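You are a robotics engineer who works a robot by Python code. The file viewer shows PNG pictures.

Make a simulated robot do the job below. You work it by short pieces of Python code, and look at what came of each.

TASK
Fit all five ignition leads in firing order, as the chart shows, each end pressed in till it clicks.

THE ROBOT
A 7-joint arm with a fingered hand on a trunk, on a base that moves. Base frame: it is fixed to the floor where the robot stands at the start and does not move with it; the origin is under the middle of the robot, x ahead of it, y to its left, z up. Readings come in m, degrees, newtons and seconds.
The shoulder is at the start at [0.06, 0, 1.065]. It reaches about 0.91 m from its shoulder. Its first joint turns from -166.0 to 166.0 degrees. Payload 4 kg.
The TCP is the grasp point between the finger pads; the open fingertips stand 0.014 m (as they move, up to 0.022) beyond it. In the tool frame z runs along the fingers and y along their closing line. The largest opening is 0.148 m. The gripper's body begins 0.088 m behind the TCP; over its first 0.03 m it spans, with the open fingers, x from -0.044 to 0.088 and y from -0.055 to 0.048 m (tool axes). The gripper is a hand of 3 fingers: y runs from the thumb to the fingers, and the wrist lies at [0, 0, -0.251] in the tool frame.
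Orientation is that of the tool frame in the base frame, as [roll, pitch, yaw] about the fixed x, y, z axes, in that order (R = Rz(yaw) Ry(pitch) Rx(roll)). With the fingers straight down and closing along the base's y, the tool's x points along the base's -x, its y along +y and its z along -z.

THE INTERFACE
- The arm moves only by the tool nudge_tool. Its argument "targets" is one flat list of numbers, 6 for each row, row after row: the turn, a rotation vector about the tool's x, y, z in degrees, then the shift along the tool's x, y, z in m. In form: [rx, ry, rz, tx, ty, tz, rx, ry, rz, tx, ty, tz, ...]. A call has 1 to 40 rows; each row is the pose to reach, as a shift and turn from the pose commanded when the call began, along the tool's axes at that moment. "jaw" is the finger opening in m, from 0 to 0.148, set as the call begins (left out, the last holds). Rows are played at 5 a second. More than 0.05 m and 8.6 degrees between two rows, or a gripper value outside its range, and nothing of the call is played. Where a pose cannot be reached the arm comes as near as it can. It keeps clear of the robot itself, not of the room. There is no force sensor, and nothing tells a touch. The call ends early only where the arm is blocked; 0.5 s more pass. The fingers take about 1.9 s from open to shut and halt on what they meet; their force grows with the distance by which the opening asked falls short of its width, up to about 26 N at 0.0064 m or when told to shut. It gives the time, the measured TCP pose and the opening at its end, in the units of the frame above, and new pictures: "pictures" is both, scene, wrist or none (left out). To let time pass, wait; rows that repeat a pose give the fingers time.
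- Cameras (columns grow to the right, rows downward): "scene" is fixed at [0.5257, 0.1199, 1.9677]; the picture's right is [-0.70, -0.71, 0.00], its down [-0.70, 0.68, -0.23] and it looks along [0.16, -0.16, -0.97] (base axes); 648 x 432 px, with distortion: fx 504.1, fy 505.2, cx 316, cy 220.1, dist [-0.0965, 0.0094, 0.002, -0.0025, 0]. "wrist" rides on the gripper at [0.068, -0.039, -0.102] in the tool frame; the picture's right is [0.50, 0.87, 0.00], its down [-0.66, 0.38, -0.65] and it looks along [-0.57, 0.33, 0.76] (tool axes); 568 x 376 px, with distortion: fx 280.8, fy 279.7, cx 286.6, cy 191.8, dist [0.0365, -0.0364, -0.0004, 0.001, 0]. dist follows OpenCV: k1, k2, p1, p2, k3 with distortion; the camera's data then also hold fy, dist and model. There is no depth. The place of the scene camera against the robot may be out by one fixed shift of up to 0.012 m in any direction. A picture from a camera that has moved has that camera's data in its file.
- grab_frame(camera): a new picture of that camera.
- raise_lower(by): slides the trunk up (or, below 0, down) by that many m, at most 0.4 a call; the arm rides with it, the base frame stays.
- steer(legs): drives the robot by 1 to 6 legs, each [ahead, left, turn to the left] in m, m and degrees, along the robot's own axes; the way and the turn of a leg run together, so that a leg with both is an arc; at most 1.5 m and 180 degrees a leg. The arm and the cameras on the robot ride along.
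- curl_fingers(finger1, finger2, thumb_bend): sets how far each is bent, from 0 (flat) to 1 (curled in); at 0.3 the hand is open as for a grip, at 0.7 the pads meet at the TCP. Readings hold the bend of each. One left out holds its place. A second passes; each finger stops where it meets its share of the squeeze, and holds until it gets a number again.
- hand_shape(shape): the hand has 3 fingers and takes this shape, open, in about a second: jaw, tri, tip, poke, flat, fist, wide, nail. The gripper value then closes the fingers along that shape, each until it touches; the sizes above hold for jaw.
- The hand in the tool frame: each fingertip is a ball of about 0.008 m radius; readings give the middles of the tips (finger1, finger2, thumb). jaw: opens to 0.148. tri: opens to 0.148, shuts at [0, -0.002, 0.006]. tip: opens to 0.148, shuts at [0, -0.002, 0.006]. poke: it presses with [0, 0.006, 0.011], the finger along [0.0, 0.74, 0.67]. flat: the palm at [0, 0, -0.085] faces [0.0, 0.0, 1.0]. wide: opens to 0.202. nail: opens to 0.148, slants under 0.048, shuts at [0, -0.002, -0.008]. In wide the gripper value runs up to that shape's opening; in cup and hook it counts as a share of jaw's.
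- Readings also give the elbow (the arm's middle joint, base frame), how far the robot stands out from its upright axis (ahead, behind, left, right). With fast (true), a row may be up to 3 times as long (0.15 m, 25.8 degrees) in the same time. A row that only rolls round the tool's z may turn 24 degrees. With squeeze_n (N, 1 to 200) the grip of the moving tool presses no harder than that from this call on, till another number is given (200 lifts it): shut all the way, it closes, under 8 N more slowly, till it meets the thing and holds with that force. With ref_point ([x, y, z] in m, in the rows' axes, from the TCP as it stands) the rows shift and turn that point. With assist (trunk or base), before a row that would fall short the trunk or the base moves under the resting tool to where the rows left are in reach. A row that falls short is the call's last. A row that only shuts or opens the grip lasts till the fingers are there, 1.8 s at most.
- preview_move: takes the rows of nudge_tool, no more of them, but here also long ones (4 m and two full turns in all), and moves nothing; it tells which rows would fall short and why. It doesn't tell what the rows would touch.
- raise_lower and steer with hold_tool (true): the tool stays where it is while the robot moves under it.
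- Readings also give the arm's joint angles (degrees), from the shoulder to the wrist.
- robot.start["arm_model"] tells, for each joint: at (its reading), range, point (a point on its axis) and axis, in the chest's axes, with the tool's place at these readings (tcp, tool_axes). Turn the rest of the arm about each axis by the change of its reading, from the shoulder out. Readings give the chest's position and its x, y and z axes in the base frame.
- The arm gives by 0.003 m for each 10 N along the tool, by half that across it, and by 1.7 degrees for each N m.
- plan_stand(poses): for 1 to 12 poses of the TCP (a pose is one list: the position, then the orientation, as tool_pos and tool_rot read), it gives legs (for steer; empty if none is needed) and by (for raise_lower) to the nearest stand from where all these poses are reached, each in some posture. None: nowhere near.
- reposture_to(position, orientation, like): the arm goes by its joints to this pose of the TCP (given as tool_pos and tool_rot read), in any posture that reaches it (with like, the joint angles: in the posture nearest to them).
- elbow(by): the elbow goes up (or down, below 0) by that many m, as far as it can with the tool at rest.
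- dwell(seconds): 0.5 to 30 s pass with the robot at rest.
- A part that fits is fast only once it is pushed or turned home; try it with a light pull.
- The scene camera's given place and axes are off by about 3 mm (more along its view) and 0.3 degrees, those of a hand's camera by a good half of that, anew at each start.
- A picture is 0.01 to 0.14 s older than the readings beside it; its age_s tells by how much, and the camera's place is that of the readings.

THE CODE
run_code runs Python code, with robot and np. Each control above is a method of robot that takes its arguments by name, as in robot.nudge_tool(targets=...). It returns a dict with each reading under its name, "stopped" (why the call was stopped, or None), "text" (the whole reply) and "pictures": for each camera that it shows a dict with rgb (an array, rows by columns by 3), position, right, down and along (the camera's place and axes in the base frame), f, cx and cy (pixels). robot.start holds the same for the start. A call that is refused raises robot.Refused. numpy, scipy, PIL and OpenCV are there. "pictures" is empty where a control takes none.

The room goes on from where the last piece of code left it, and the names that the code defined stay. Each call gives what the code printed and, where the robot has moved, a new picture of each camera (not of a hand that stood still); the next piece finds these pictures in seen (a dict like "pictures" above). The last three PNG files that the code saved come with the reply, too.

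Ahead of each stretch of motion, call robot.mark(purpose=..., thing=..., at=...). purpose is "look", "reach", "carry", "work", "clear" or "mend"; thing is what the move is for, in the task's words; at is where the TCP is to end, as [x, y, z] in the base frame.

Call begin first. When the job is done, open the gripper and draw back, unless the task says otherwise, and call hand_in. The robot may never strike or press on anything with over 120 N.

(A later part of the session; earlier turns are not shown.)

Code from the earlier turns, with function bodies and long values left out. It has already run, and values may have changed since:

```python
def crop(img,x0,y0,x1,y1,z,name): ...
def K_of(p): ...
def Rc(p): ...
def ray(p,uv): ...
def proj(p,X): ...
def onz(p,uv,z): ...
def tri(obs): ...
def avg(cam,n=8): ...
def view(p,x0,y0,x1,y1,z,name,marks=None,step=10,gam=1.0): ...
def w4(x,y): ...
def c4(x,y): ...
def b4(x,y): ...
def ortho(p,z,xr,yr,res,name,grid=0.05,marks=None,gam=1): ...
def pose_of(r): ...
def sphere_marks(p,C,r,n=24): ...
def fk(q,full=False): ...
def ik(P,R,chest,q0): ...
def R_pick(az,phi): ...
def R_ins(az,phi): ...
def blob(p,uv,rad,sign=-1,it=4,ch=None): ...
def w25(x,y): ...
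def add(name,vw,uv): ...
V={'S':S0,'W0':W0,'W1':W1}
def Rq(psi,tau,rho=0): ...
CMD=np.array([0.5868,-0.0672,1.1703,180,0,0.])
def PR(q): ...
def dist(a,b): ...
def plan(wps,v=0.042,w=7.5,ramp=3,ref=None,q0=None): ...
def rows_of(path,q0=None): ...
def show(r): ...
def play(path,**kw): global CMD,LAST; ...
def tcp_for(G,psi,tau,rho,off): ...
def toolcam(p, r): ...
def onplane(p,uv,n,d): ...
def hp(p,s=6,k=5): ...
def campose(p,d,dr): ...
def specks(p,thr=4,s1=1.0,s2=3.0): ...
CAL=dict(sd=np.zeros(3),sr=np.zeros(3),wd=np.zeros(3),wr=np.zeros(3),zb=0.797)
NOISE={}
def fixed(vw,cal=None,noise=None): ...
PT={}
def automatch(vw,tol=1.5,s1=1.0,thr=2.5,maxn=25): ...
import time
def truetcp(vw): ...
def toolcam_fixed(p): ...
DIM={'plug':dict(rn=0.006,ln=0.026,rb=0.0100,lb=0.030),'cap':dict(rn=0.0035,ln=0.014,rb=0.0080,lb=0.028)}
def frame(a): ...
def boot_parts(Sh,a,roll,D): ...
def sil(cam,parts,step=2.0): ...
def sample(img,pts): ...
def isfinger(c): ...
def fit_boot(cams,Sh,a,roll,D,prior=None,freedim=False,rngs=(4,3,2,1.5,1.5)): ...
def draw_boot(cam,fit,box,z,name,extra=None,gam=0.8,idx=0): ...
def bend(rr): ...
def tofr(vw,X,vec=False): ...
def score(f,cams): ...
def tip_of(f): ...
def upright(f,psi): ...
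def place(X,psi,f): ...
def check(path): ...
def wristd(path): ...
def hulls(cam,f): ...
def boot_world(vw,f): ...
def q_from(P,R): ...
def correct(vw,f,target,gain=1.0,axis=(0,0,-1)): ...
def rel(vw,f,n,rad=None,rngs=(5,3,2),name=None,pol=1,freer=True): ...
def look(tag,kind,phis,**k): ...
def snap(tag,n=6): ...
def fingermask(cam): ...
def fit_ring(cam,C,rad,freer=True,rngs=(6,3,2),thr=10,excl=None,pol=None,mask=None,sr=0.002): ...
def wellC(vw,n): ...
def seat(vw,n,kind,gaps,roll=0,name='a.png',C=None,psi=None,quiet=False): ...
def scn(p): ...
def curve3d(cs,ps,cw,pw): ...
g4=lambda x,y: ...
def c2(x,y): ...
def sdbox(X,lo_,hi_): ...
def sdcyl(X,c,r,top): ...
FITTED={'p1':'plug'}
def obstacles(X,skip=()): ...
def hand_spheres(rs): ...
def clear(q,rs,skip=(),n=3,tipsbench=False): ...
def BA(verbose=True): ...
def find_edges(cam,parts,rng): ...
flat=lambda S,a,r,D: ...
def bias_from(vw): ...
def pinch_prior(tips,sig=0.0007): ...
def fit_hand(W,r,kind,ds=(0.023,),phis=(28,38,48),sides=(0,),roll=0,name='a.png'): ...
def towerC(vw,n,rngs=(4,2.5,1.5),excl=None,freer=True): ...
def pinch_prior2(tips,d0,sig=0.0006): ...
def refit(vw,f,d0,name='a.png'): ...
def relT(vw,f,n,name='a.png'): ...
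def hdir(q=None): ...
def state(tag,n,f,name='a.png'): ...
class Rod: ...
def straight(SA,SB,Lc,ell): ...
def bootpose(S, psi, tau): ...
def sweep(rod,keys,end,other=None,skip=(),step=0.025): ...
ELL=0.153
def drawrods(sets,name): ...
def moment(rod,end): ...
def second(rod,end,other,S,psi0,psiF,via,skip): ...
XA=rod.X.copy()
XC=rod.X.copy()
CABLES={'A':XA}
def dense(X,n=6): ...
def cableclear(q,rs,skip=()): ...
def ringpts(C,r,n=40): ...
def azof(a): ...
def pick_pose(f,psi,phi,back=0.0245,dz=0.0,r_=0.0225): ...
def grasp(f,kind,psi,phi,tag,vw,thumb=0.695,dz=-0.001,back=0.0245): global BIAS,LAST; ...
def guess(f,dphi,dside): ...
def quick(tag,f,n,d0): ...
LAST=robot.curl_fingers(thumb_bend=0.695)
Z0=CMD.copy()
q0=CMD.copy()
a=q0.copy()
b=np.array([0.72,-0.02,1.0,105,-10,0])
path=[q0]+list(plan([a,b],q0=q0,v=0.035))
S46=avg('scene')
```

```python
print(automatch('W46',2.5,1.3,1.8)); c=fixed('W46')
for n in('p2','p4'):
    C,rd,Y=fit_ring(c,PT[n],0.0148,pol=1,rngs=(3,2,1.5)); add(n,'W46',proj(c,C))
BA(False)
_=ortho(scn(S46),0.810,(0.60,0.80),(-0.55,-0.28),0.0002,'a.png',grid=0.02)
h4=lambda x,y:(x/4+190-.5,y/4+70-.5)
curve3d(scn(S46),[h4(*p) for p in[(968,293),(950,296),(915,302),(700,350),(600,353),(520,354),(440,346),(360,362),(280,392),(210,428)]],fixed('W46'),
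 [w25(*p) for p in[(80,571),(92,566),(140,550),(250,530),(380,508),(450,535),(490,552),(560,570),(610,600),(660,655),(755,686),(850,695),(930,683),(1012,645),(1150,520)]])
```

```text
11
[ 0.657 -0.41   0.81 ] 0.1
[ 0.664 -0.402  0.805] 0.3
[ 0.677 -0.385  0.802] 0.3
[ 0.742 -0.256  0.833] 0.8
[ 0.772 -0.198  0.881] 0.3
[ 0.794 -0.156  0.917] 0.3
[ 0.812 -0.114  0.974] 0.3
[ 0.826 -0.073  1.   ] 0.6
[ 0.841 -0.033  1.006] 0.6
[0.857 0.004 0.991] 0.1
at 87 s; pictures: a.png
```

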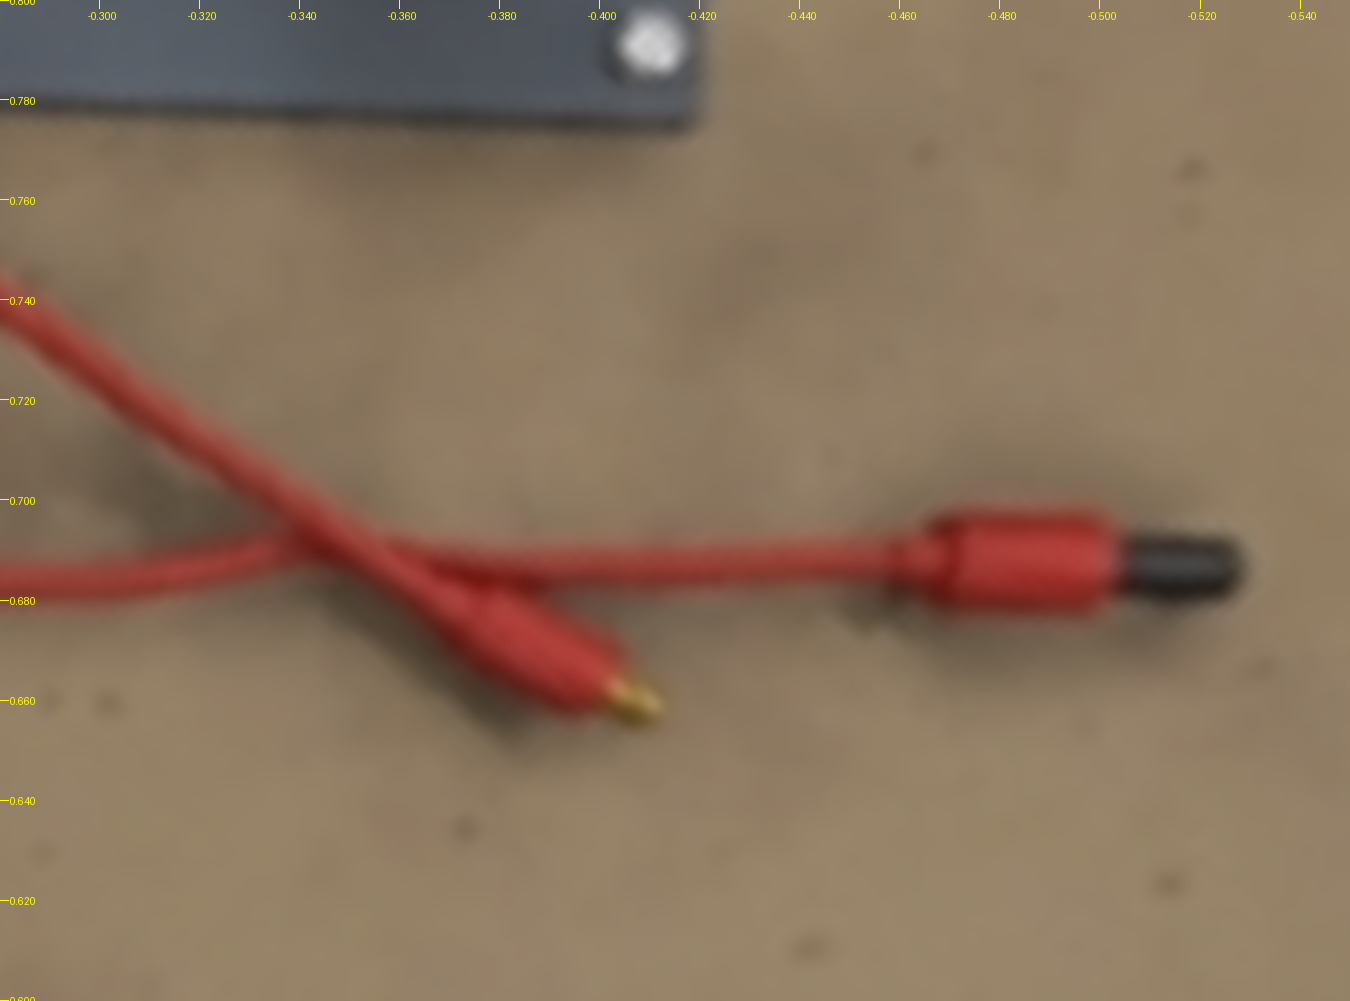

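```python
CABLES['C']=np.array([[0.859,0.044,0.90],[0.859,0.044,0.94],[0.857,0.004,0.991],[0.841,-0.033,1.006],[0.826,-0.073,1.0],[0.812,-0.114,0.974],[0.794,-0.156,0.917],[0.772,-0.198,0.881],[0.742,-0.256,0.833],[0.715,-0.31,0.815],[0.70,-0.335,0.812]])
az=-119; a=np.array([np.cos(np.radians(az)),np.sin(np.radians(az)),0])
loose=lambda S,a,r,D:[(a[2]+0.04)/0.05,r/15,(S[2]-CAL['zb']-D['rb']*0.95)/0.0008]
fC2=fit_boot([scn(S46),fixed('W46')],np.array([0.6645,-0.400,0.8095]),a,0,DIM['cap'],prior=loose,rngs=(2,1.5,1)); print(fC2[:3],azof(fC2[1]),fC2[5])
BIAS=np.array([-0.0002,-0.0003,0.0005])
psi=azof(fC2[1])+270
g=pick_pose(fC2,psi,37,r_=0.0205); hov=pick_pose(fC2,psi,37,back=-0.012,dz=0.032,r_=0.0205)
via=np.array([0.675,-0.25,0.95,135,28,0])
path=plan([via,hov]); pv=check(path); print(min(clear(q,(0.026,)*3)[0] for q in path),min(cableclear(q,(0.026,)*3)[0] for q in path),clear(g,(0.0225,)*3),cableclear(g,(0.021,)*3))
robot.mark(purpose='reach',thing='cap end of ignition lead 3',at=list(g[:3]))
if 'every row' in pv['text']:
    r=play(path,jaw=0.028); snap('W47'); print(automatch('W47',3,1.8,1.5)); BA(False)
    fC2=fit_boot([fixed('W47'),scn(S46)],fC2[0],fC2[1],0,DIM['cap'],prior=loose,rngs=(4,3,2,1.5)); print(fC2[:3],azof(fC2[1]),fC2[5],CAL['zb'],bias_from('W47'))
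    draw_boot(fixed('W47'),fC2,(250,100,420,290),6,'a.png')
```

```text
(array([ 0.6636, -0.3997,  0.8094]), array([-0.4411, -0.8962, -0.0481]), np.float64(2.7099859634798484)) -116.2071071741954 [0.2077 0.7641 0.5276 0.7711 0.9467 4.6115 0.001  0.001  0.001  0.001 ]
13 every row is in reach
(43.9, 'bench', 'f12') (68.0, 'C', 'f21') [(12.5, 'bench', 'f12'), (33.0, 'plate', 'f21'), (36.4, 't2', 'wrist')] [(26.6, 'C', 'wrist'), (69.1, 'A', 'wrist')]
t 89.7 stopped None pos [ 0.6582 -0.4126  0.8519] err mm [ 0.3 -1.2 -1.5] rot err [-0.13 -0.05  0.01] open 0.0282 bend [0.63, 0.63, 0.62] 
 tips [[0.0176, 0.0107, 0.0067], [-0.0193, 0.0118, 0.0063], [0.0, -0.0219, 0.0062]] 
 q [-1.6, 60.2, -33.8, 86.0, -30.8, 51.1, -60.3] chest [0.191, -0.0474, 1.0656]
8
(array([ 0.6636, -0.3988,  0.8108]), array([-0.4381, -0.8975, -0.0513]), np.float64(3.75444510216581)) -116.01690493077663 [0.1627 0.3224 0.5463 0.2624 0.4799 4.3855 0.001  0.001  0.001  0.001 ] 0.8012846918687001 [ 0.0003 -0.0015 -0.0003]
at 90 s; pictures: scene, wrist, a.png
```

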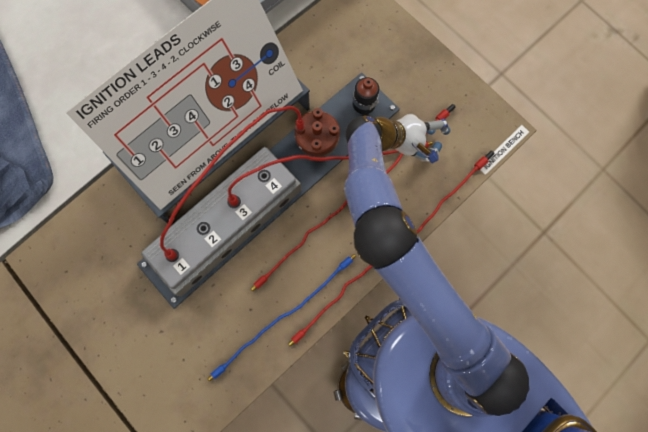

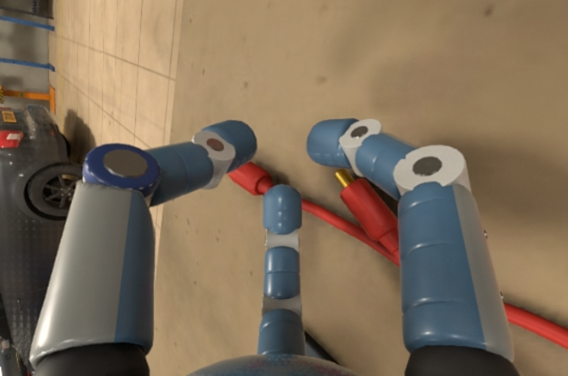

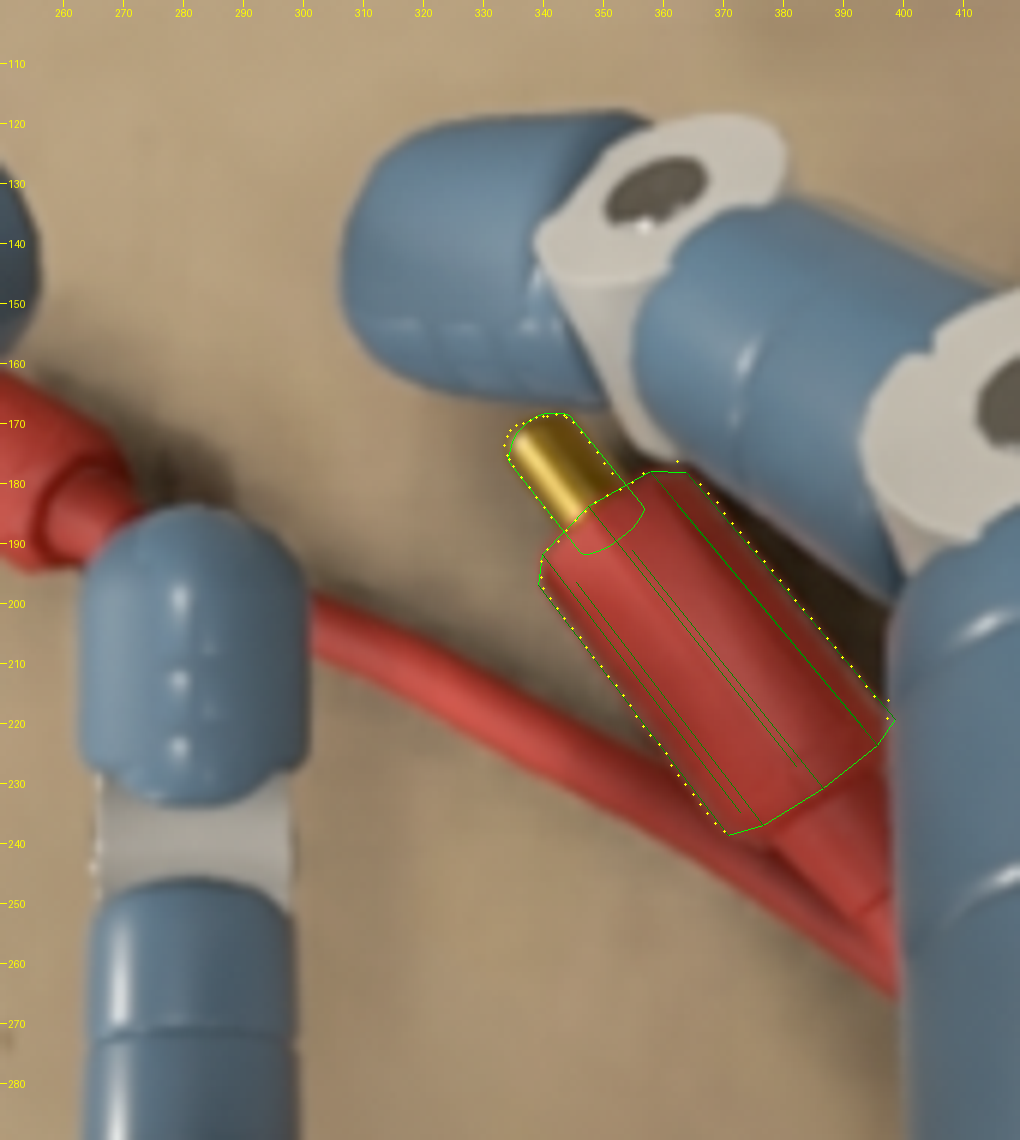

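```python
BIAS=bias_from('W47'); psi=azof(fC2[1])+270
g=pick_pose(fC2,psi,45,back=0.0245,dz=0.0005,r_=0.0208); l=pick_pose(fC2,psi,45,back=-0.011,dz=0.0005,r_=0.0208); l2=l.copy(); l2[2]+=0.008
path=list(plan([l2,l],v=0.016,ramp=2))+list(plan([g],q0=l,v=0.010,ramp=2))
r=play(path,jaw=0.0255); snap('W48',4)
ff=fit_boot([fixed('W48')],fC2[0],fC2[1],0,DIM['cap'],prior=loose,rngs=(6,4,3,2,1.5)); print(ff[:3],azof(ff[1]))
draw_boot(fixed('W48'),ff,(200,75,360,235),6,'a.png')
P=truetcp('W48');R=pose_of(LAST)[1]; print([P+R@np.array(t) for t in LAST['fingertips']],P-CMD[:3],ff[0]-ff[1]*0.0245)
S48=avg('scene',4); view(S48,370,90,480,180,9,'b.png')
```

```text
t 91.8 stopped None pos [ 0.6732 -0.3783  0.8221] err mm [ 0.6 -0.2 -0.4] rot err [-0.04 -0.09  0.02] open 0.0251 bend [0.63, 0.63, 0.63] 
 tips [[0.0178, 0.0102, 0.0061], [-0.0183, 0.01, 0.0064], [0.0004, -0.0208, 0.0063]] 
 q [-0.8, 59.3, -29.9, 86.2, -25.5, 49.0, -62.4] chest [0.1896, -0.05, 1.0633]
(array([ 0.6635, -0.3999,  0.81  ]), array([-0.4443, -0.8947, -0.0456]), np.float64(4.557000961877822)) -116.40748549785928
[array([ 0.6583, -0.3683,  0.8121]), array([ 0.6906, -0.3844,  0.8121]), array([ 0.6643, -0.3957,  0.8339])] [ 0.0004 -0.0006  0.0012] [ 0.6744 -0.378   0.8111]
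at 92 s; pictures: scene, wrist, a.png, b.png
```

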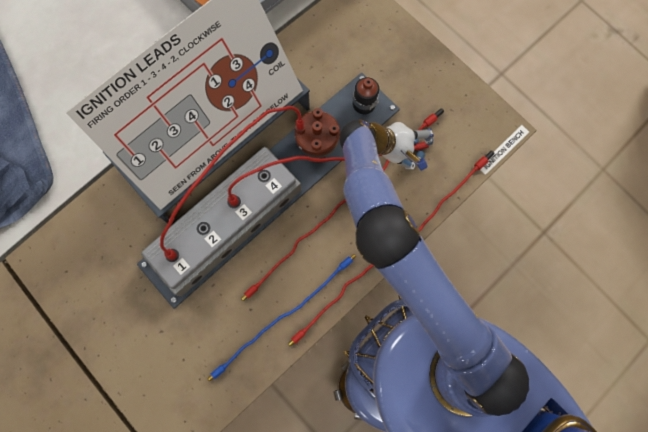

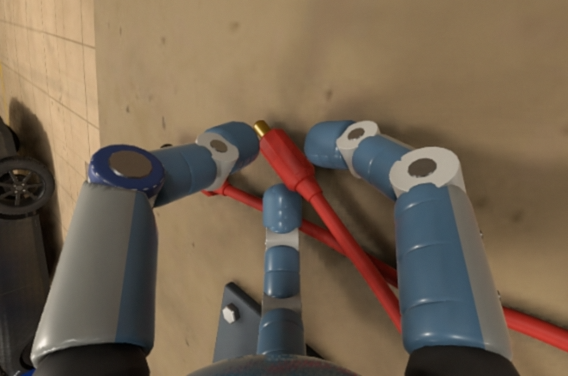

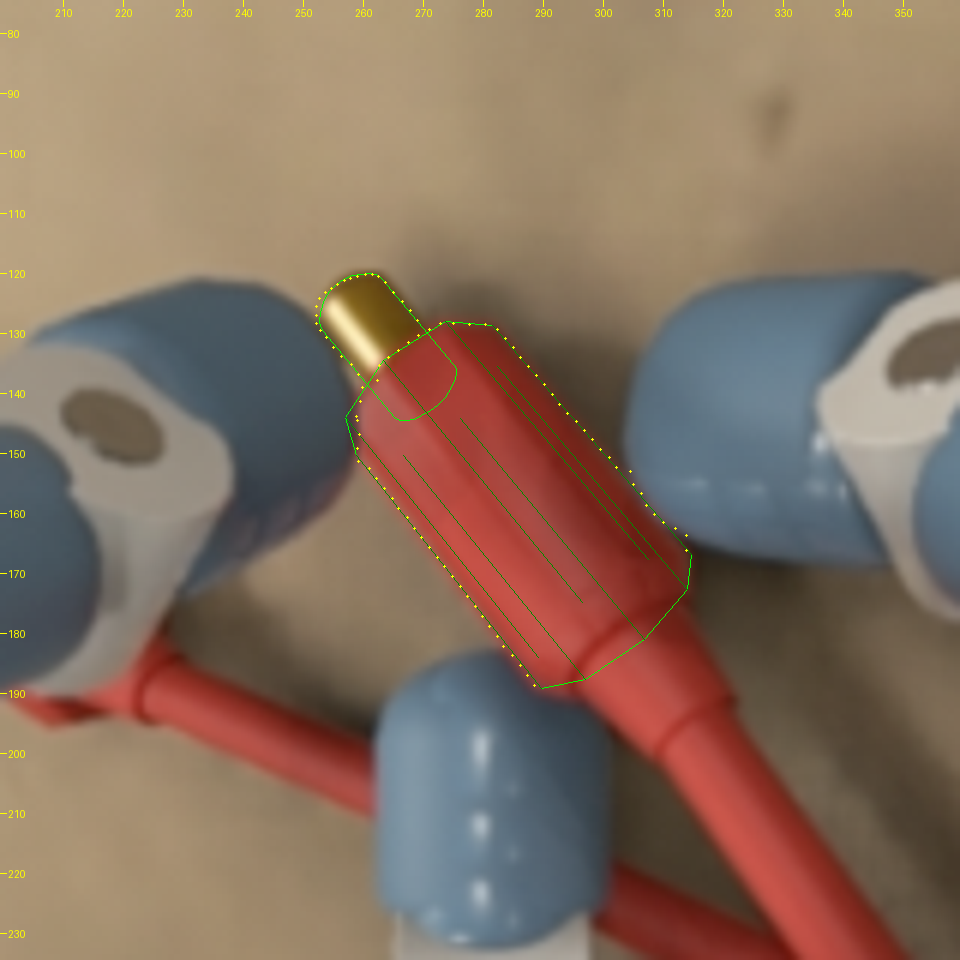

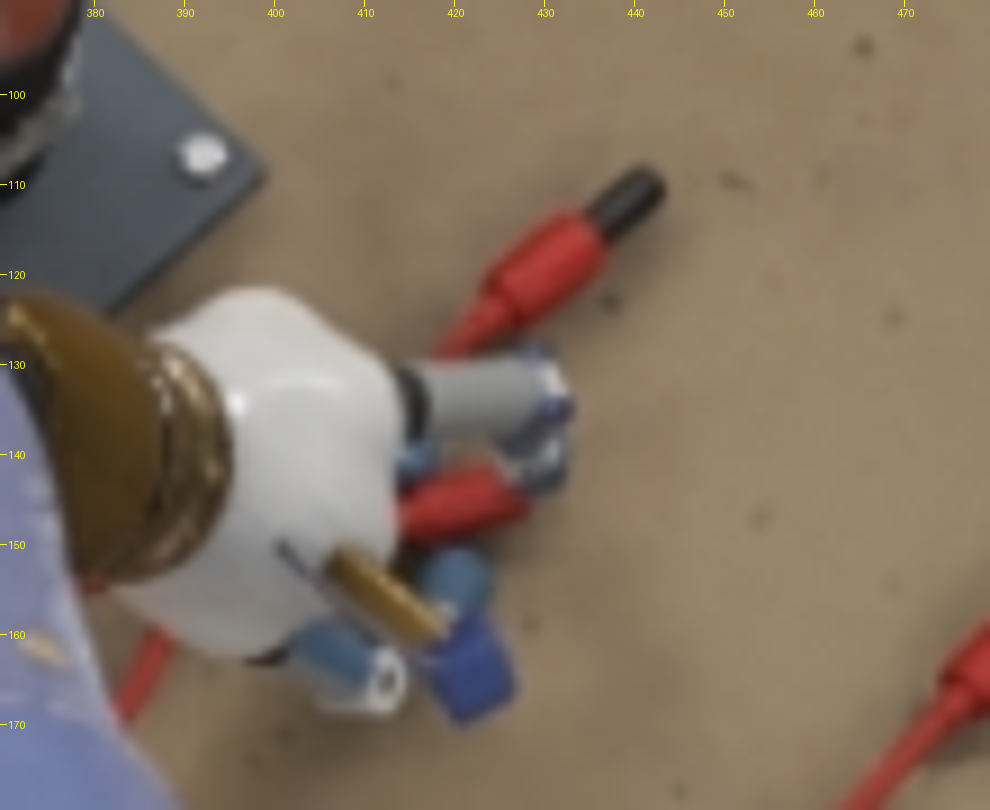

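```python
q=CMD.copy(); q[:3]+=[-0.0002,-0.0006,-0.002]
r=play([q])
LAST=robot.curl_fingers(finger1=0.7,finger2=0.7,thumb_bend=0.692); show(LAST)
snap('W49',4); f49=fit_hand(V['W49'],LAST,'cap',phis=(38,45),ds=(0.021,0.024),name='a.png')
CABLES.pop('C')
for psi in(90,100,110,120,130,140):
    q=place(PT['t3']+[0,0,-0.0124-0.003],psi,f49); print(psi,clear(q,(0.016,0.016,0.010),skip=('t3',)),cableclear(q,(0.016,0.016,0.01)),clear(q+[0,0,0.004,0,0,0],(0.022,)*3,skip=('t3',),n=2),wristd([q]))
```

```text
t 92.8 stopped None pos [ 0.6733 -0.3791  0.8213] err mm [ 0.9 -0.4  0.8] rot err [-0.09 -0.18  0.02] open 0.0256 bend [0.63, 0.64, 0.63] 
 tips [[0.0178, 0.0102, 0.0061], [-0.0183, 0.0102, 0.0053], [0.0004, -0.0208, 0.0063]] 
 q [-0.8, 59.5, -29.9, 86.1, -25.5, 48.8, -62.3] chest [0.1895, -0.05, 1.0633]
t 93.8 stopped None pos [ 0.6737 -0.3787  0.8211] err mm [1.3 0.  0.6] rot err [-0.04 -0.09  0.02] open 0.0056 bend [0.65, 0.65, 0.69] 
 tips [[0.0143, 0.0053, 0.0089], [-0.0128, 0.0055, 0.0103], [0.0003, -0.0102, 0.0056]] 
 q [-0.8, 59.5, -29.8, 86.1, -25.5, 48.8, -62.4] chest [0.1897, -0.0499, 1.0633]
score 44.0 shoulder [ 0.0009 -0.0123  0.0285] axis [-0.0058 -0.6895  0.7243] phi 43.6 side -0.3 roll -2.3 pinch->shoulder 25.9 off [0.3 0.1 0.1] sd [0.46 0.15 0.96 0.25 0.38]
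90 [(6.8, 't4', 'th0'), (7.4, 'tc', 'th0'), (12.1, 'boot t1', 'f11')] [(11.1, 'A', 'f11')] [(3.4, 't4', 'th0'), (7.3, 'tc', 'th0')] [0.482]
100 [(7.6, 't4', 'th0'), (11.5, 'tc', 'th0'), (16.2, 'boot t1', 'f10')] [(17.2, 'A', 'f11')] [(3.8, 't4', 'th0'), (11.6, 'tc', 'th0')] [0.498]
110 [(9.6, 't4', 'th1'), (12.2, 'tc', 'f10'), (19.3, 'boot t1', 'f10')] [(21.8, 'A', 'f10')] [(6.3, 't4', 'th0'), (15.7, 'tc', 'th0')] [0.519]
120 [(11.6, 'tc', 'f10'), (14.1, 't4', 'th0'), (22.7, 'boot t1', 'f10')] [(26.3, 'A', 'f10')] [(11.5, 't4', 'th0'), (15.0, 'tc', 'f10')] [0.546]
130 [(11.4, 'tc', 'f10'), (19.3, 't4', 'th0'), (24.6, 'dist', 'th0')] [(30.6, 'A', 'f10')] [(14.5, 'tc', 'f10'), (17.6, 't4', 'th0')] [0.575]
140 [(11.6, 'tc', 'f10'), (24.6, 'dist', 'th0'), (24.9, 't4', 'th0')] [(34.4, 'A', 'f10')] [(14.5, 'tc', 'f10'), (20.3, 'dist', 'th0')] [0.606]
at 94 s; pictures: scene, wrist, a.png
```

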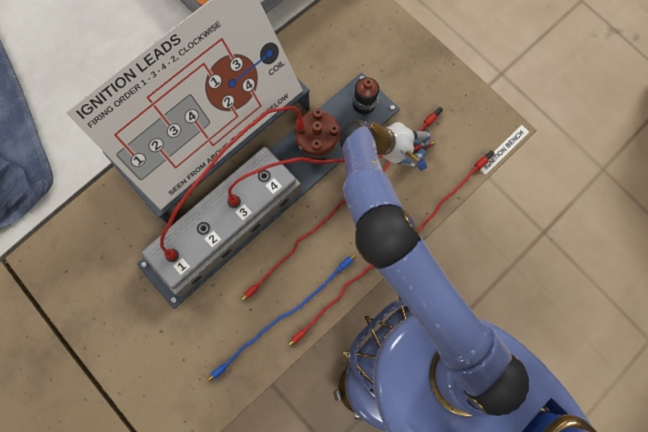

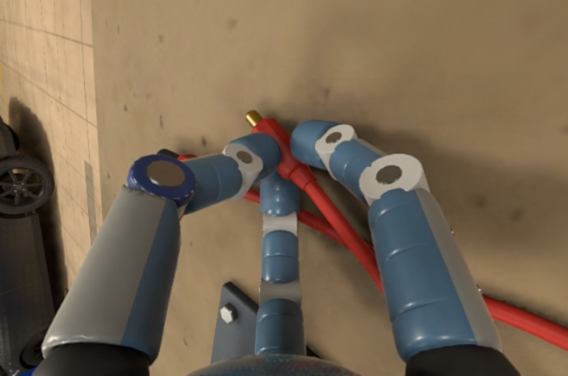

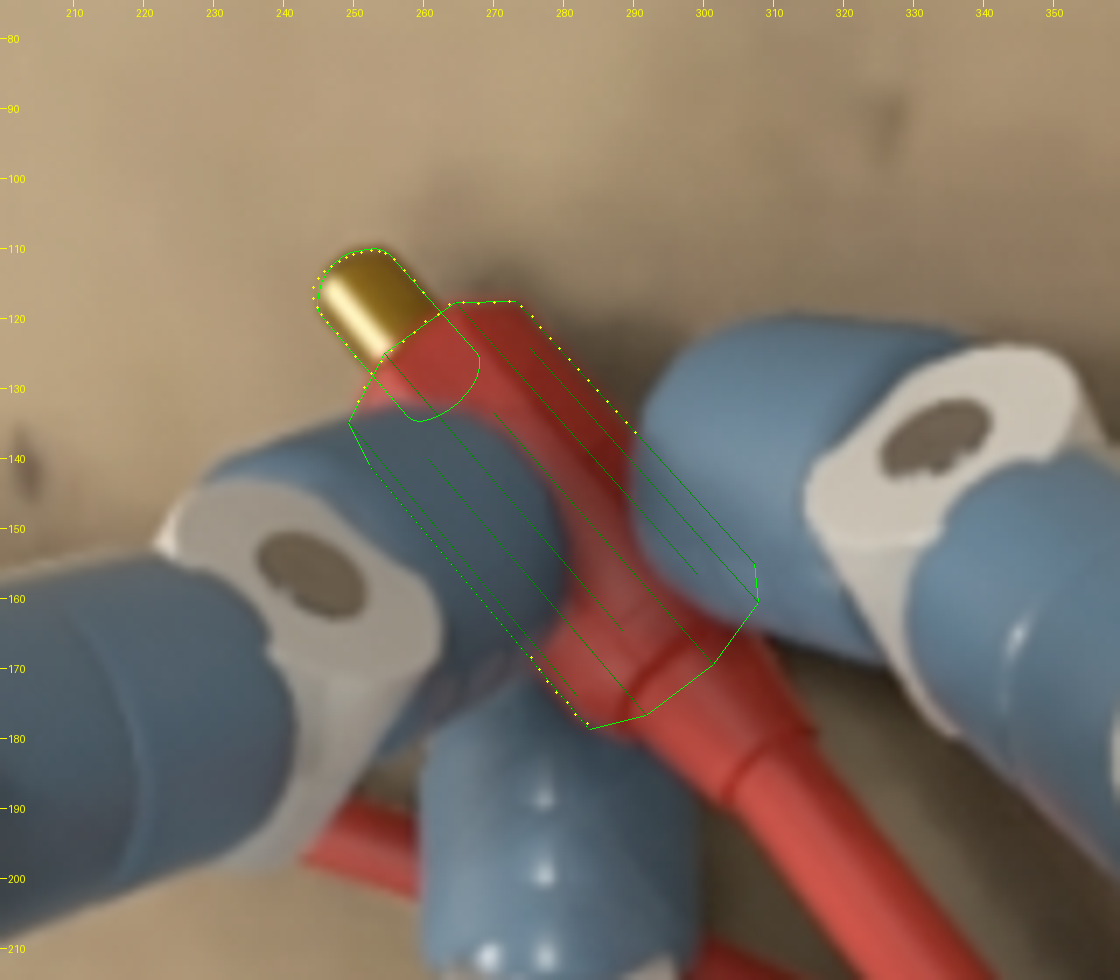

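```python
BIAS=np.array([-0.0002,-0.0003,0.0002])
T=tip_of(f49); tp0=CMD[:3]+Rq(*CMD[3:6])@T
h=place(PT['t3']+[0,0,0.012],120,f49); h2=place(PT['t3']+[-0.014,-0.008,0.034],121,f49)
v1=tcp_for(tp0+[0.010,0.022,0.055],153,36,0,T)
v2=tcp_for([0.755,-0.30,0.935],140,-12,0,T)
path=plan([v1,v2,h2,h],ref=T); pv=check(path); print(wristd(path).max(),min(clear(q,(0.015,0.015,0.010))[0] for q in path[2:]),min(cableclear(q,(0.015,0.015,0.01))[0] for q in path))
robot.mark(purpose='carry',thing='cap end of ignition lead 3',at=list(h[:3]))
if 'every row' in pv['text']:
    r=play(path); snap('W50',6)
    f50=fit_hand(V['W50'],LAST,'cap',ds=(0.0255,),phis=(34,44,54),sides=(0,),name=None)
    f50=refit('W50',f50,0.0257,name='a.png')
    view(V['W50'],140,20,420,260,4,'b.png',step=20,gam=0.7)
```

```text
16 every row is in reach
0.577 (31.4, 'boot t1', 'f10') (30.3, 'A', 'f10')
t 97.4 stopped None pos [ 0.8688 -0.2386  0.9653] err mm [-0.4 -0.4  0.1] rot err [ 0.04 -0.33 -0.1 ] open 0.0045 bend [0.65, 0.65, 0.69] 
 tips [[0.0144, 0.0027, 0.008], [-0.012, 0.0069, 0.0098], [0.0002, -0.0081, 0.0055]] 
 q [36.4, 42.3, 9.1, 80.6, 47.8, 44.5, -92.1] chest [0.1897, -0.0501, 1.0633]
score 32.6 shoulder [ 0.0014 -0.0117  0.0288] axis [ 0.0038 -0.7089  0.7053] phi 45.1 side 0.2 roll -10.7 pinch->shoulder 25.8 off [0.1 1.7 1.7] sd [0.41 0.15 0.9  0.3  0.36]
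score 32.9 shoulder [ 0.0016 -0.0118  0.0285] phi 45.0 side 0.1 roll -11.9 pinch->shoulder 25.6 off [0.4 1.5 1.5] sd [0.3  0.12 0.63 0.29 0.35]
at 98 s; pictures: scene, wrist, a.png, b.png
```

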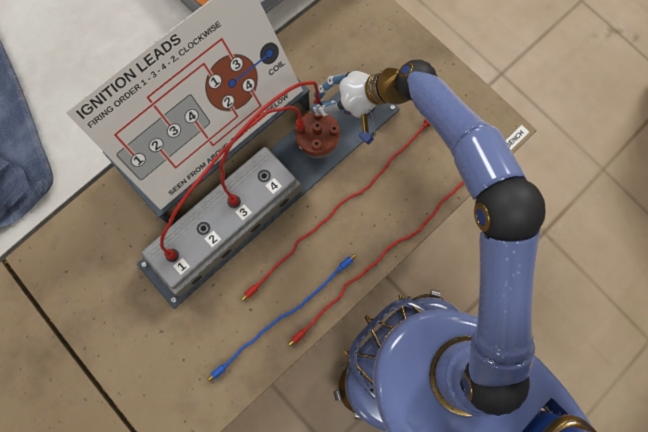

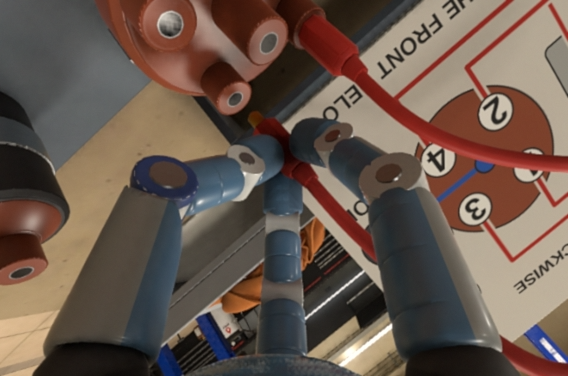

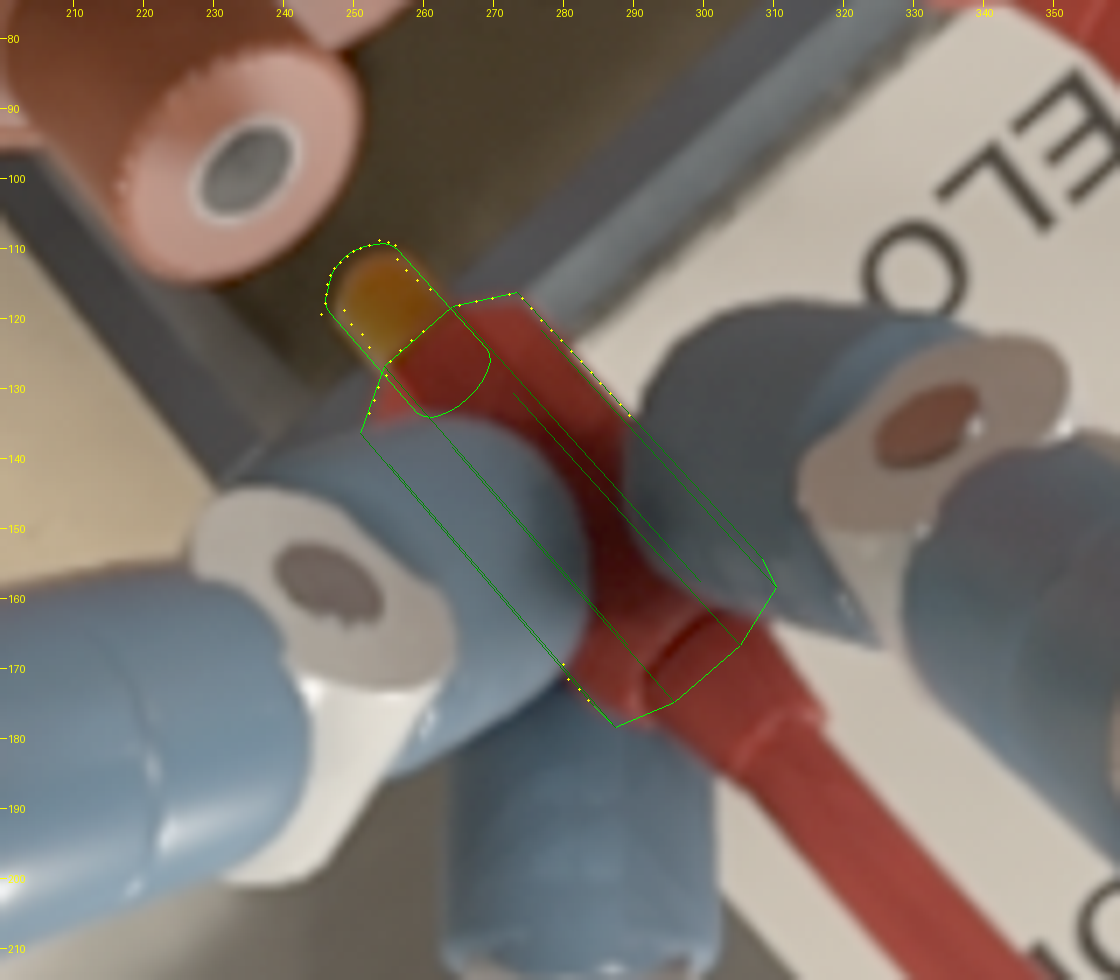

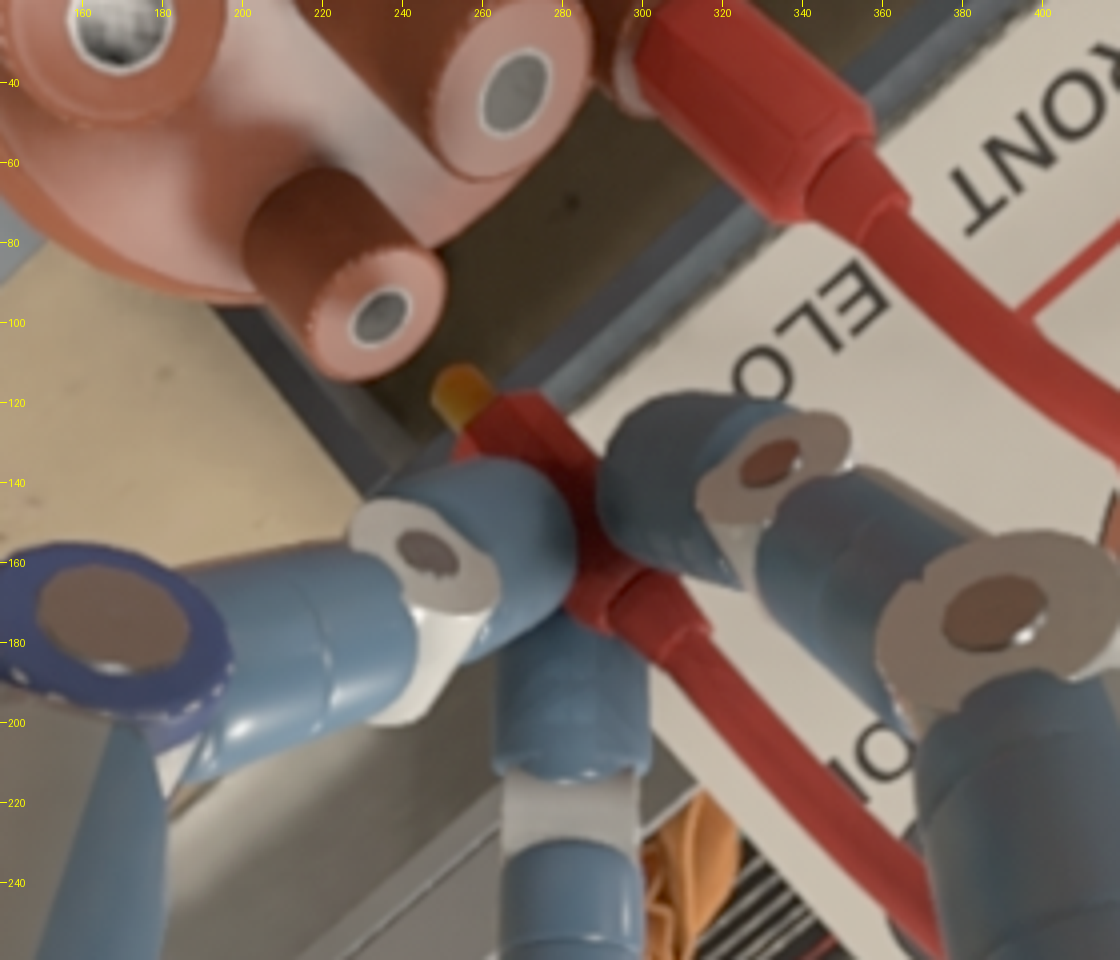

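```python
def find_edges(cam,parts,rng):
    img=cam['rgb'].astype(np.float32); uv=[proj(cam,P) for P in parts]; E=[]
    brass=np.linalg.norm(parts[1][0]-parts[1][12])<0.0105
    if brass:
        cc=uv[1][24:].mean(0)*0.7+uv[1][:24].mean(0)*0.3; u,v=int(cc[0]),int(cc[1]); brass=img[max(v-4,0):v+5,max(u-4,0):u+5,1].max()>150
    ss=np.arange(-rng-1,rng+1.01,0.25)
    for k,i,j,t,n,w in sil(cam,parts):
        x=uv[k][i]*(1-t)+uv[k][j]*t; tg=np.array([-n[1],n[0]])
        pr=sample(img,[x+np.outer(ss,n)+o*tg for o in(-0.5,0,0.5)]).mean(0)
        if k==1 and brass:
            yv=(pr[:,1]-pr[:,2])/(pr.sum(1)+20)*400; g=yv[:-4]-yv[4:]; th=6
        else: g=np.linalg.norm(pr[4:]-pr[:-4],axis=1); th=7
        sm=ss[2:-2]; g2=g*np.exp(-(sm/(1.5*rng))**2); m=g2.argmax()
        if m<2 or m>len(g)-3 or g[m]<th: continue
        ww=np.clip(g[m-2:m+3]-0.7*g[m],0,None); s0=(ww*sm[m-2:m+3]).sum()/ww.sum()
        cin,cout=sample(img,[[x+n*(s0-2),x+n*(s0+2)]])[0]
        if isfinger(cin): continue
        if k==0 and not (cin[0]>1.5*cin[1] or cin[2]>1.35*cin[1]): continue
        E.append((k,i,j,t,n,x+n*s0,w))
    return E
f50=refit('W50',f50,0.0255,name='a.png')
for n in('t3','tc','t4','co'):
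    C,rd,Y=towerC('W50',n); print(n,np.round((C-PT[n])*1000,1),round(rd*1000,2),len(Y))
    if n!='t4': add(n,'W50',proj(fixed('W50'),C))
BA(False); print(NOISE['W50'],PT['t3'],PT['tc'],PT['co'])
tp,ax=boot_world('W50',f50); print(np.round((tp-PT['t3'])*1000,1),ax,truetcp('W50')-CMD[:3])
```

```text
score 35.8 shoulder [ 0.0012 -0.0112  0.0291] phi 41.3 side -1.8 roll -11.5 pinch->shoulder 25.7 off [0.8 1.  0.9] sd [0.29 0.12 0.61 0.26 0.34]
t3 [ 0.6 -0.4  0. ] 4.06 90
tc [ 0.5 -0.7  0. ] 4.18 90
t4 [ 0.3 -0.2  0. ] 4.23 90
co [ 0.7 -0.6  0. ] 4.02 90
[-0.0004  0.0003 -0.0001  0.0001  0.0001 -0.    ] [ 0.8779 -0.2322  0.9118] [ 0.8519 -0.2044  0.9237] [ 0.8467 -0.364   0.924 ]
[ 2.2  0.8 13.6] [ 0.0526 -0.001  -0.9986] [ 0.0004 -0.0003  0.0013]
at 98 s; pictures: a.png
```

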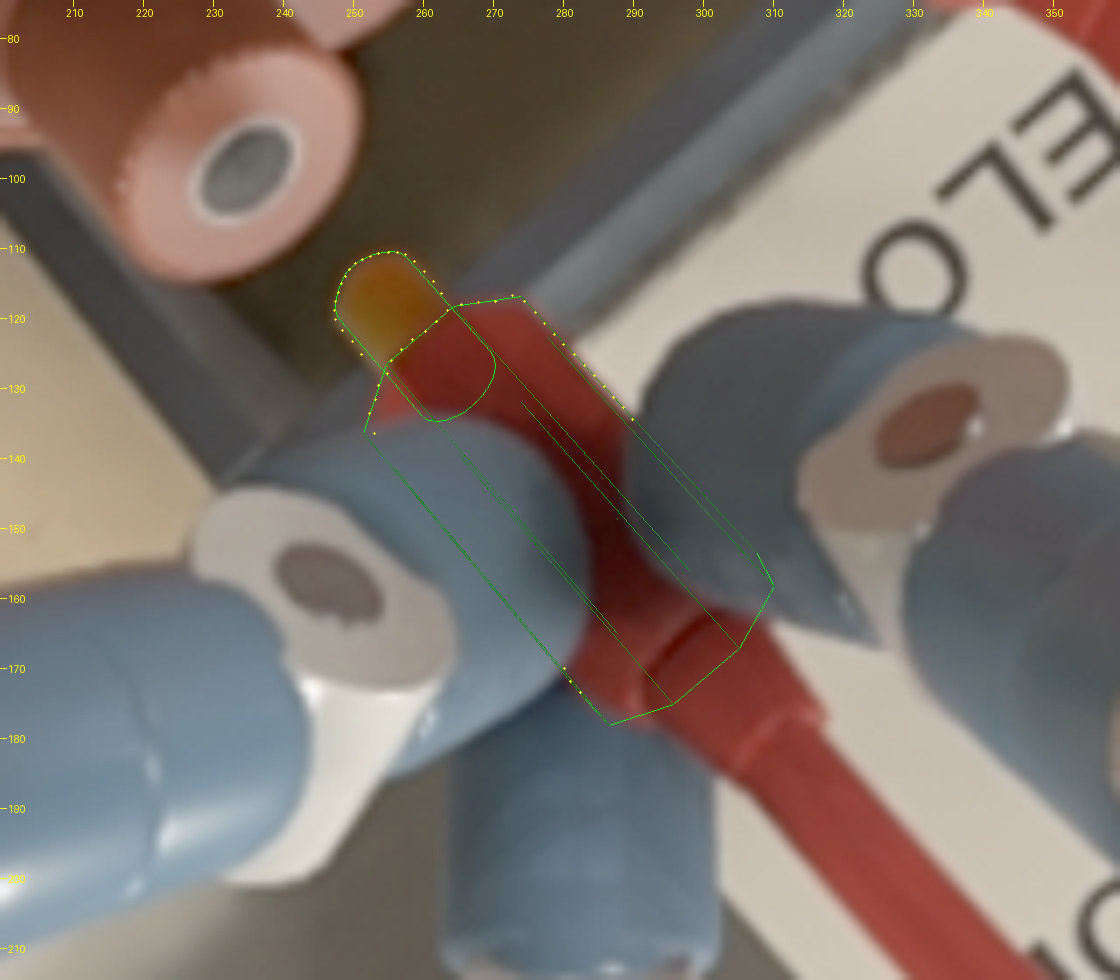

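```python
q=correct('W50',f50,PT['t3']+[0,0,0.003],gain=0.8)
r=play(plan([q],ref=tip_of(f50),v=0.008,w=4,ramp=2))
f51,tp,ax,C=quick('W51',f50,'t3',0.0255); e=tp-C
draw_boot(toolcam_fixed(V['W51']),f51,(200,75,340,195),8,'b.png',gam=0.6)
def press_cap(e,n,what,extra=0.010):
    global Z0
    robot.mark(purpose='work',thing=what,at=list(CMD[:3]-e+[0,0,-0.0124]))
    Z0=CMD.copy(); Z0[:3]-=e; D=0.0124+extra
    return play([Z0+np.r_[-hdir()*l+[0,0,-d],0,0,0] for d,l in((-0.001,0),(0.002,0),(0.006,0),(0.011,0.0004),(0.016,0.0012),(0.020,0.0018),(D,0.0022))])
if np.hypot(*e[:2])<0.002 and np.hypot(*ax[:2])<0.08:
    r=press_cap(e,'t3','cap end of lead 3 into tower 3'); state('W52','t3',None)
```

```text
t 98.5 stopped None pos [ 0.868  -0.2395  0.9543] err mm [-0.7 -0.5 -0.7] rot err [ 0.02 -0.19  0.13] open 0.0045 bend [0.65, 0.65, 0.69] 
 tips [[0.0144, 0.0027, 0.008], [-0.012, 0.0069, 0.0098], [0.0002, -0.0081, 0.0055]] 
 q [35.0, 43.7, 7.4, 78.7, 45.5, 46.1, -89.1] chest [0.1895, -0.0501, 1.0633]
score 33.0 shoulder [ 0.0012 -0.0112  0.0292] phi 40.7 side -1.8 roll -9.5 pinch->shoulder 25.8 off [0.8 0.8 0.7] sd [0.32 0.12 0.65 0.26 0.37]
t3 56 4.0 tip-socket [0.7 0.1 2.1] axis [ 0.017   0.0045 -0.9998] C-map [-1.4  0.3  0. ]
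t 100.3 stopped None pos [ 0.8649 -0.2408  0.9369] err mm [-1.3 -0.5  6.4] rot err [ 0.01 -0.78 -0.08] open 0.0082 bend [0.64, 0.64, 0.69] 
 tips [[0.0149, 0.0081, 0.0103], [-0.0119, 0.0112, 0.0113], [0.0, -0.0105, 0.0063]] 
 q [35.1, 45.2, 6.9, 80.1, 48.6, 44.4, -93.3] chest [0.1899, -0.0491, 1.0658]
lag [-0.1 -2.   6.5] pinch-mouth [-0.  -1.6 23.6]
at 100 s; pictures: scene, wrist, b.png, a.png
```

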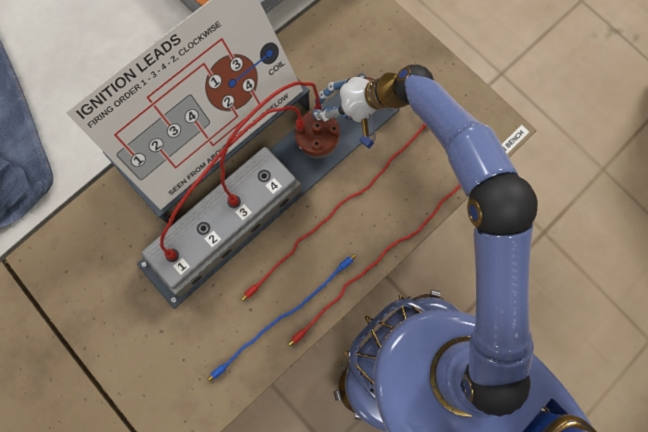

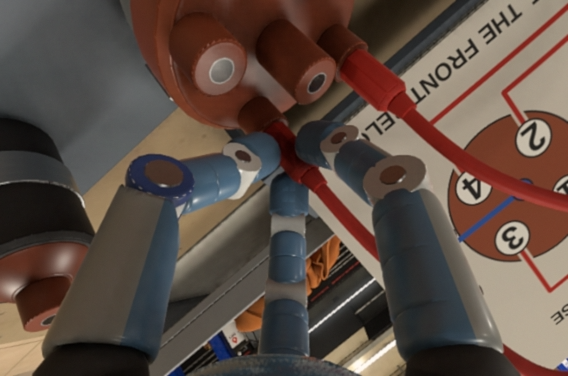

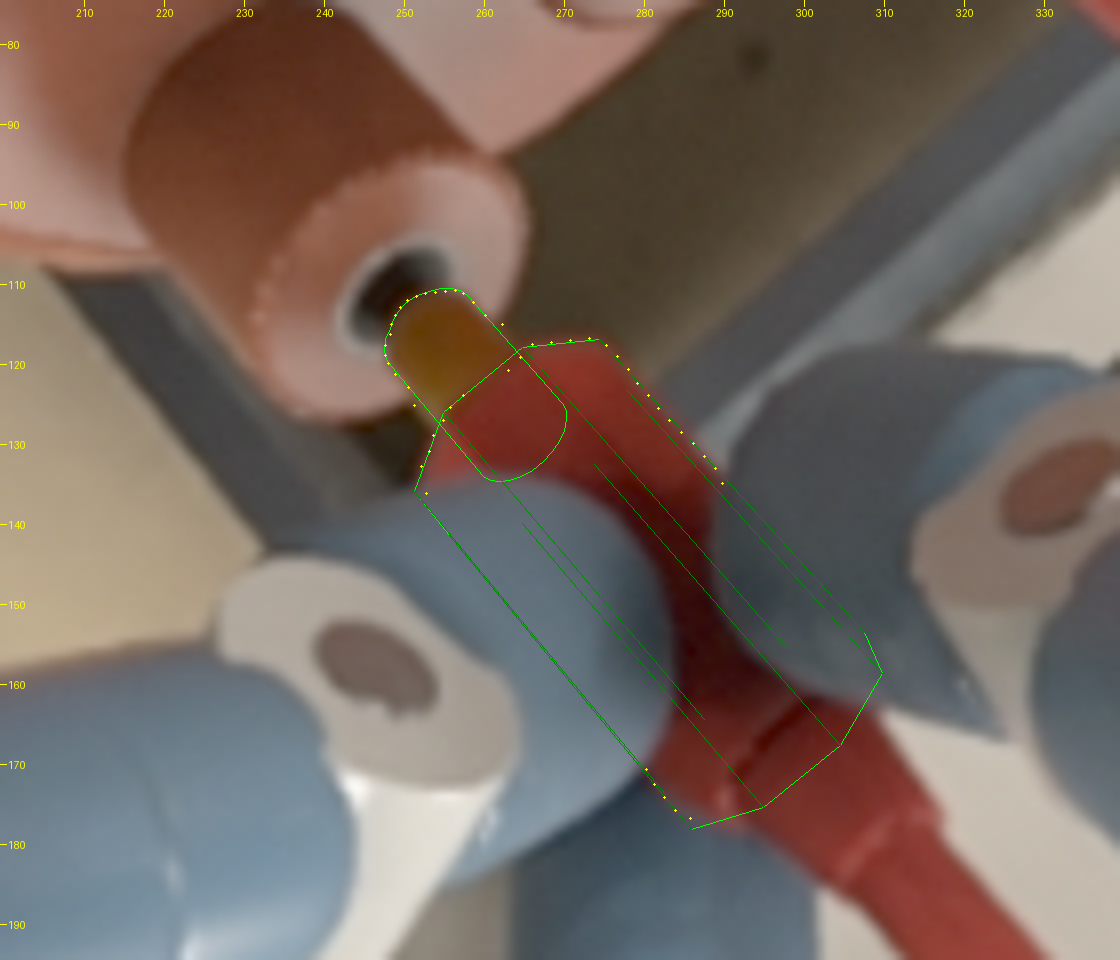

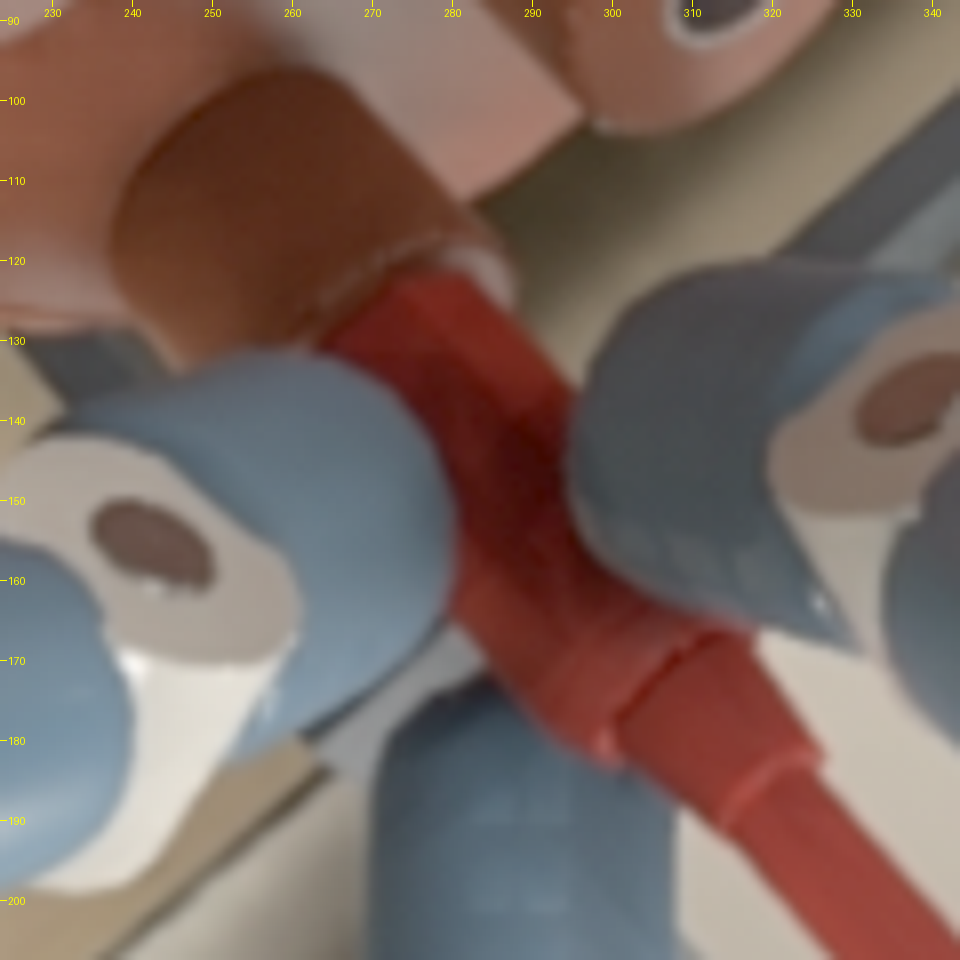

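```python
def pull(what,d1,tag,n):
    robot.mark(purpose='work',thing=what,at=list(Z0[:3]+[0,0,-d1]))
    cur=Z0[2]-CMD[2]
    play([Z0+np.r_[-hdir()*l+[0,0,-d],0,0,0] for d,l in((cur-0.005,0.0015),((cur-0.005+d1)/2-0.001,0.0005),(d1,0))]); state(tag,n,None)
pull('light pull on the cap end in tower 3',0.0105,'W53','t3')
FITTED['t3']='cap'
S53=avg('scene',4)
_=ortho(scn(S53),0.808,(0.48,0.95),(-0.65,0.45),0.0008,'b.png')
t0=time.time()
rod=straight([0.5965,-0.062,0.8047],[0.625,0.342,0.8047],0.32,ELL)
H1=sweep(rod,[[0.5965,-0.062,0.8047,176,0],[0.60,-0.075,0.86,176,0],[0.70,-0.25,0.93,160,30],[0.80,-0.345,0.96,125,80],[*(PT['co']+[0,0,0.03]),115,90],[*PT['co'],115,90]],0); print('coil first',rod.X[-1],rod.T[-1],moment(rod,0)); X1=rod.X.copy()
drawrods([(XA,(200,0,0),4),(XC,(0,150,0),4),(X1,(0,0,200),3)]+[(h,(150,150,220),1) for h in H1[::3]],'c.png'); print(time.time()-t0)
```

```text
t 101.2 stopped None pos [ 0.868  -0.2388  0.9408] err mm [-0.1  0.4 -1.6] rot err [ 0.02 -0.19  0.03] open 0.0049 bend [0.65, 0.65, 0.69] 
 tips [[0.0133, 0.0029, 0.0085], [-0.0122, 0.0057, 0.0111], [0.0, -0.0105, 0.0063]] 
 q [34.3, 44.8, 6.3, 79.4, 47.7, 45.2, -91.4] chest [0.1909, -0.0489, 1.0657]
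lag [ 0.8 -0.4 -0.5] pinch-mouth [-0.9 -1.9 25.6]
coil first [ 0.8085 -0.1056  0.84  ] [-0.0881  0.5708 -0.8164] [-2.5 18.1  0. ]
18.280609846115112
at 101 s; pictures: scene, wrist, a.png, b.png, c.png
```

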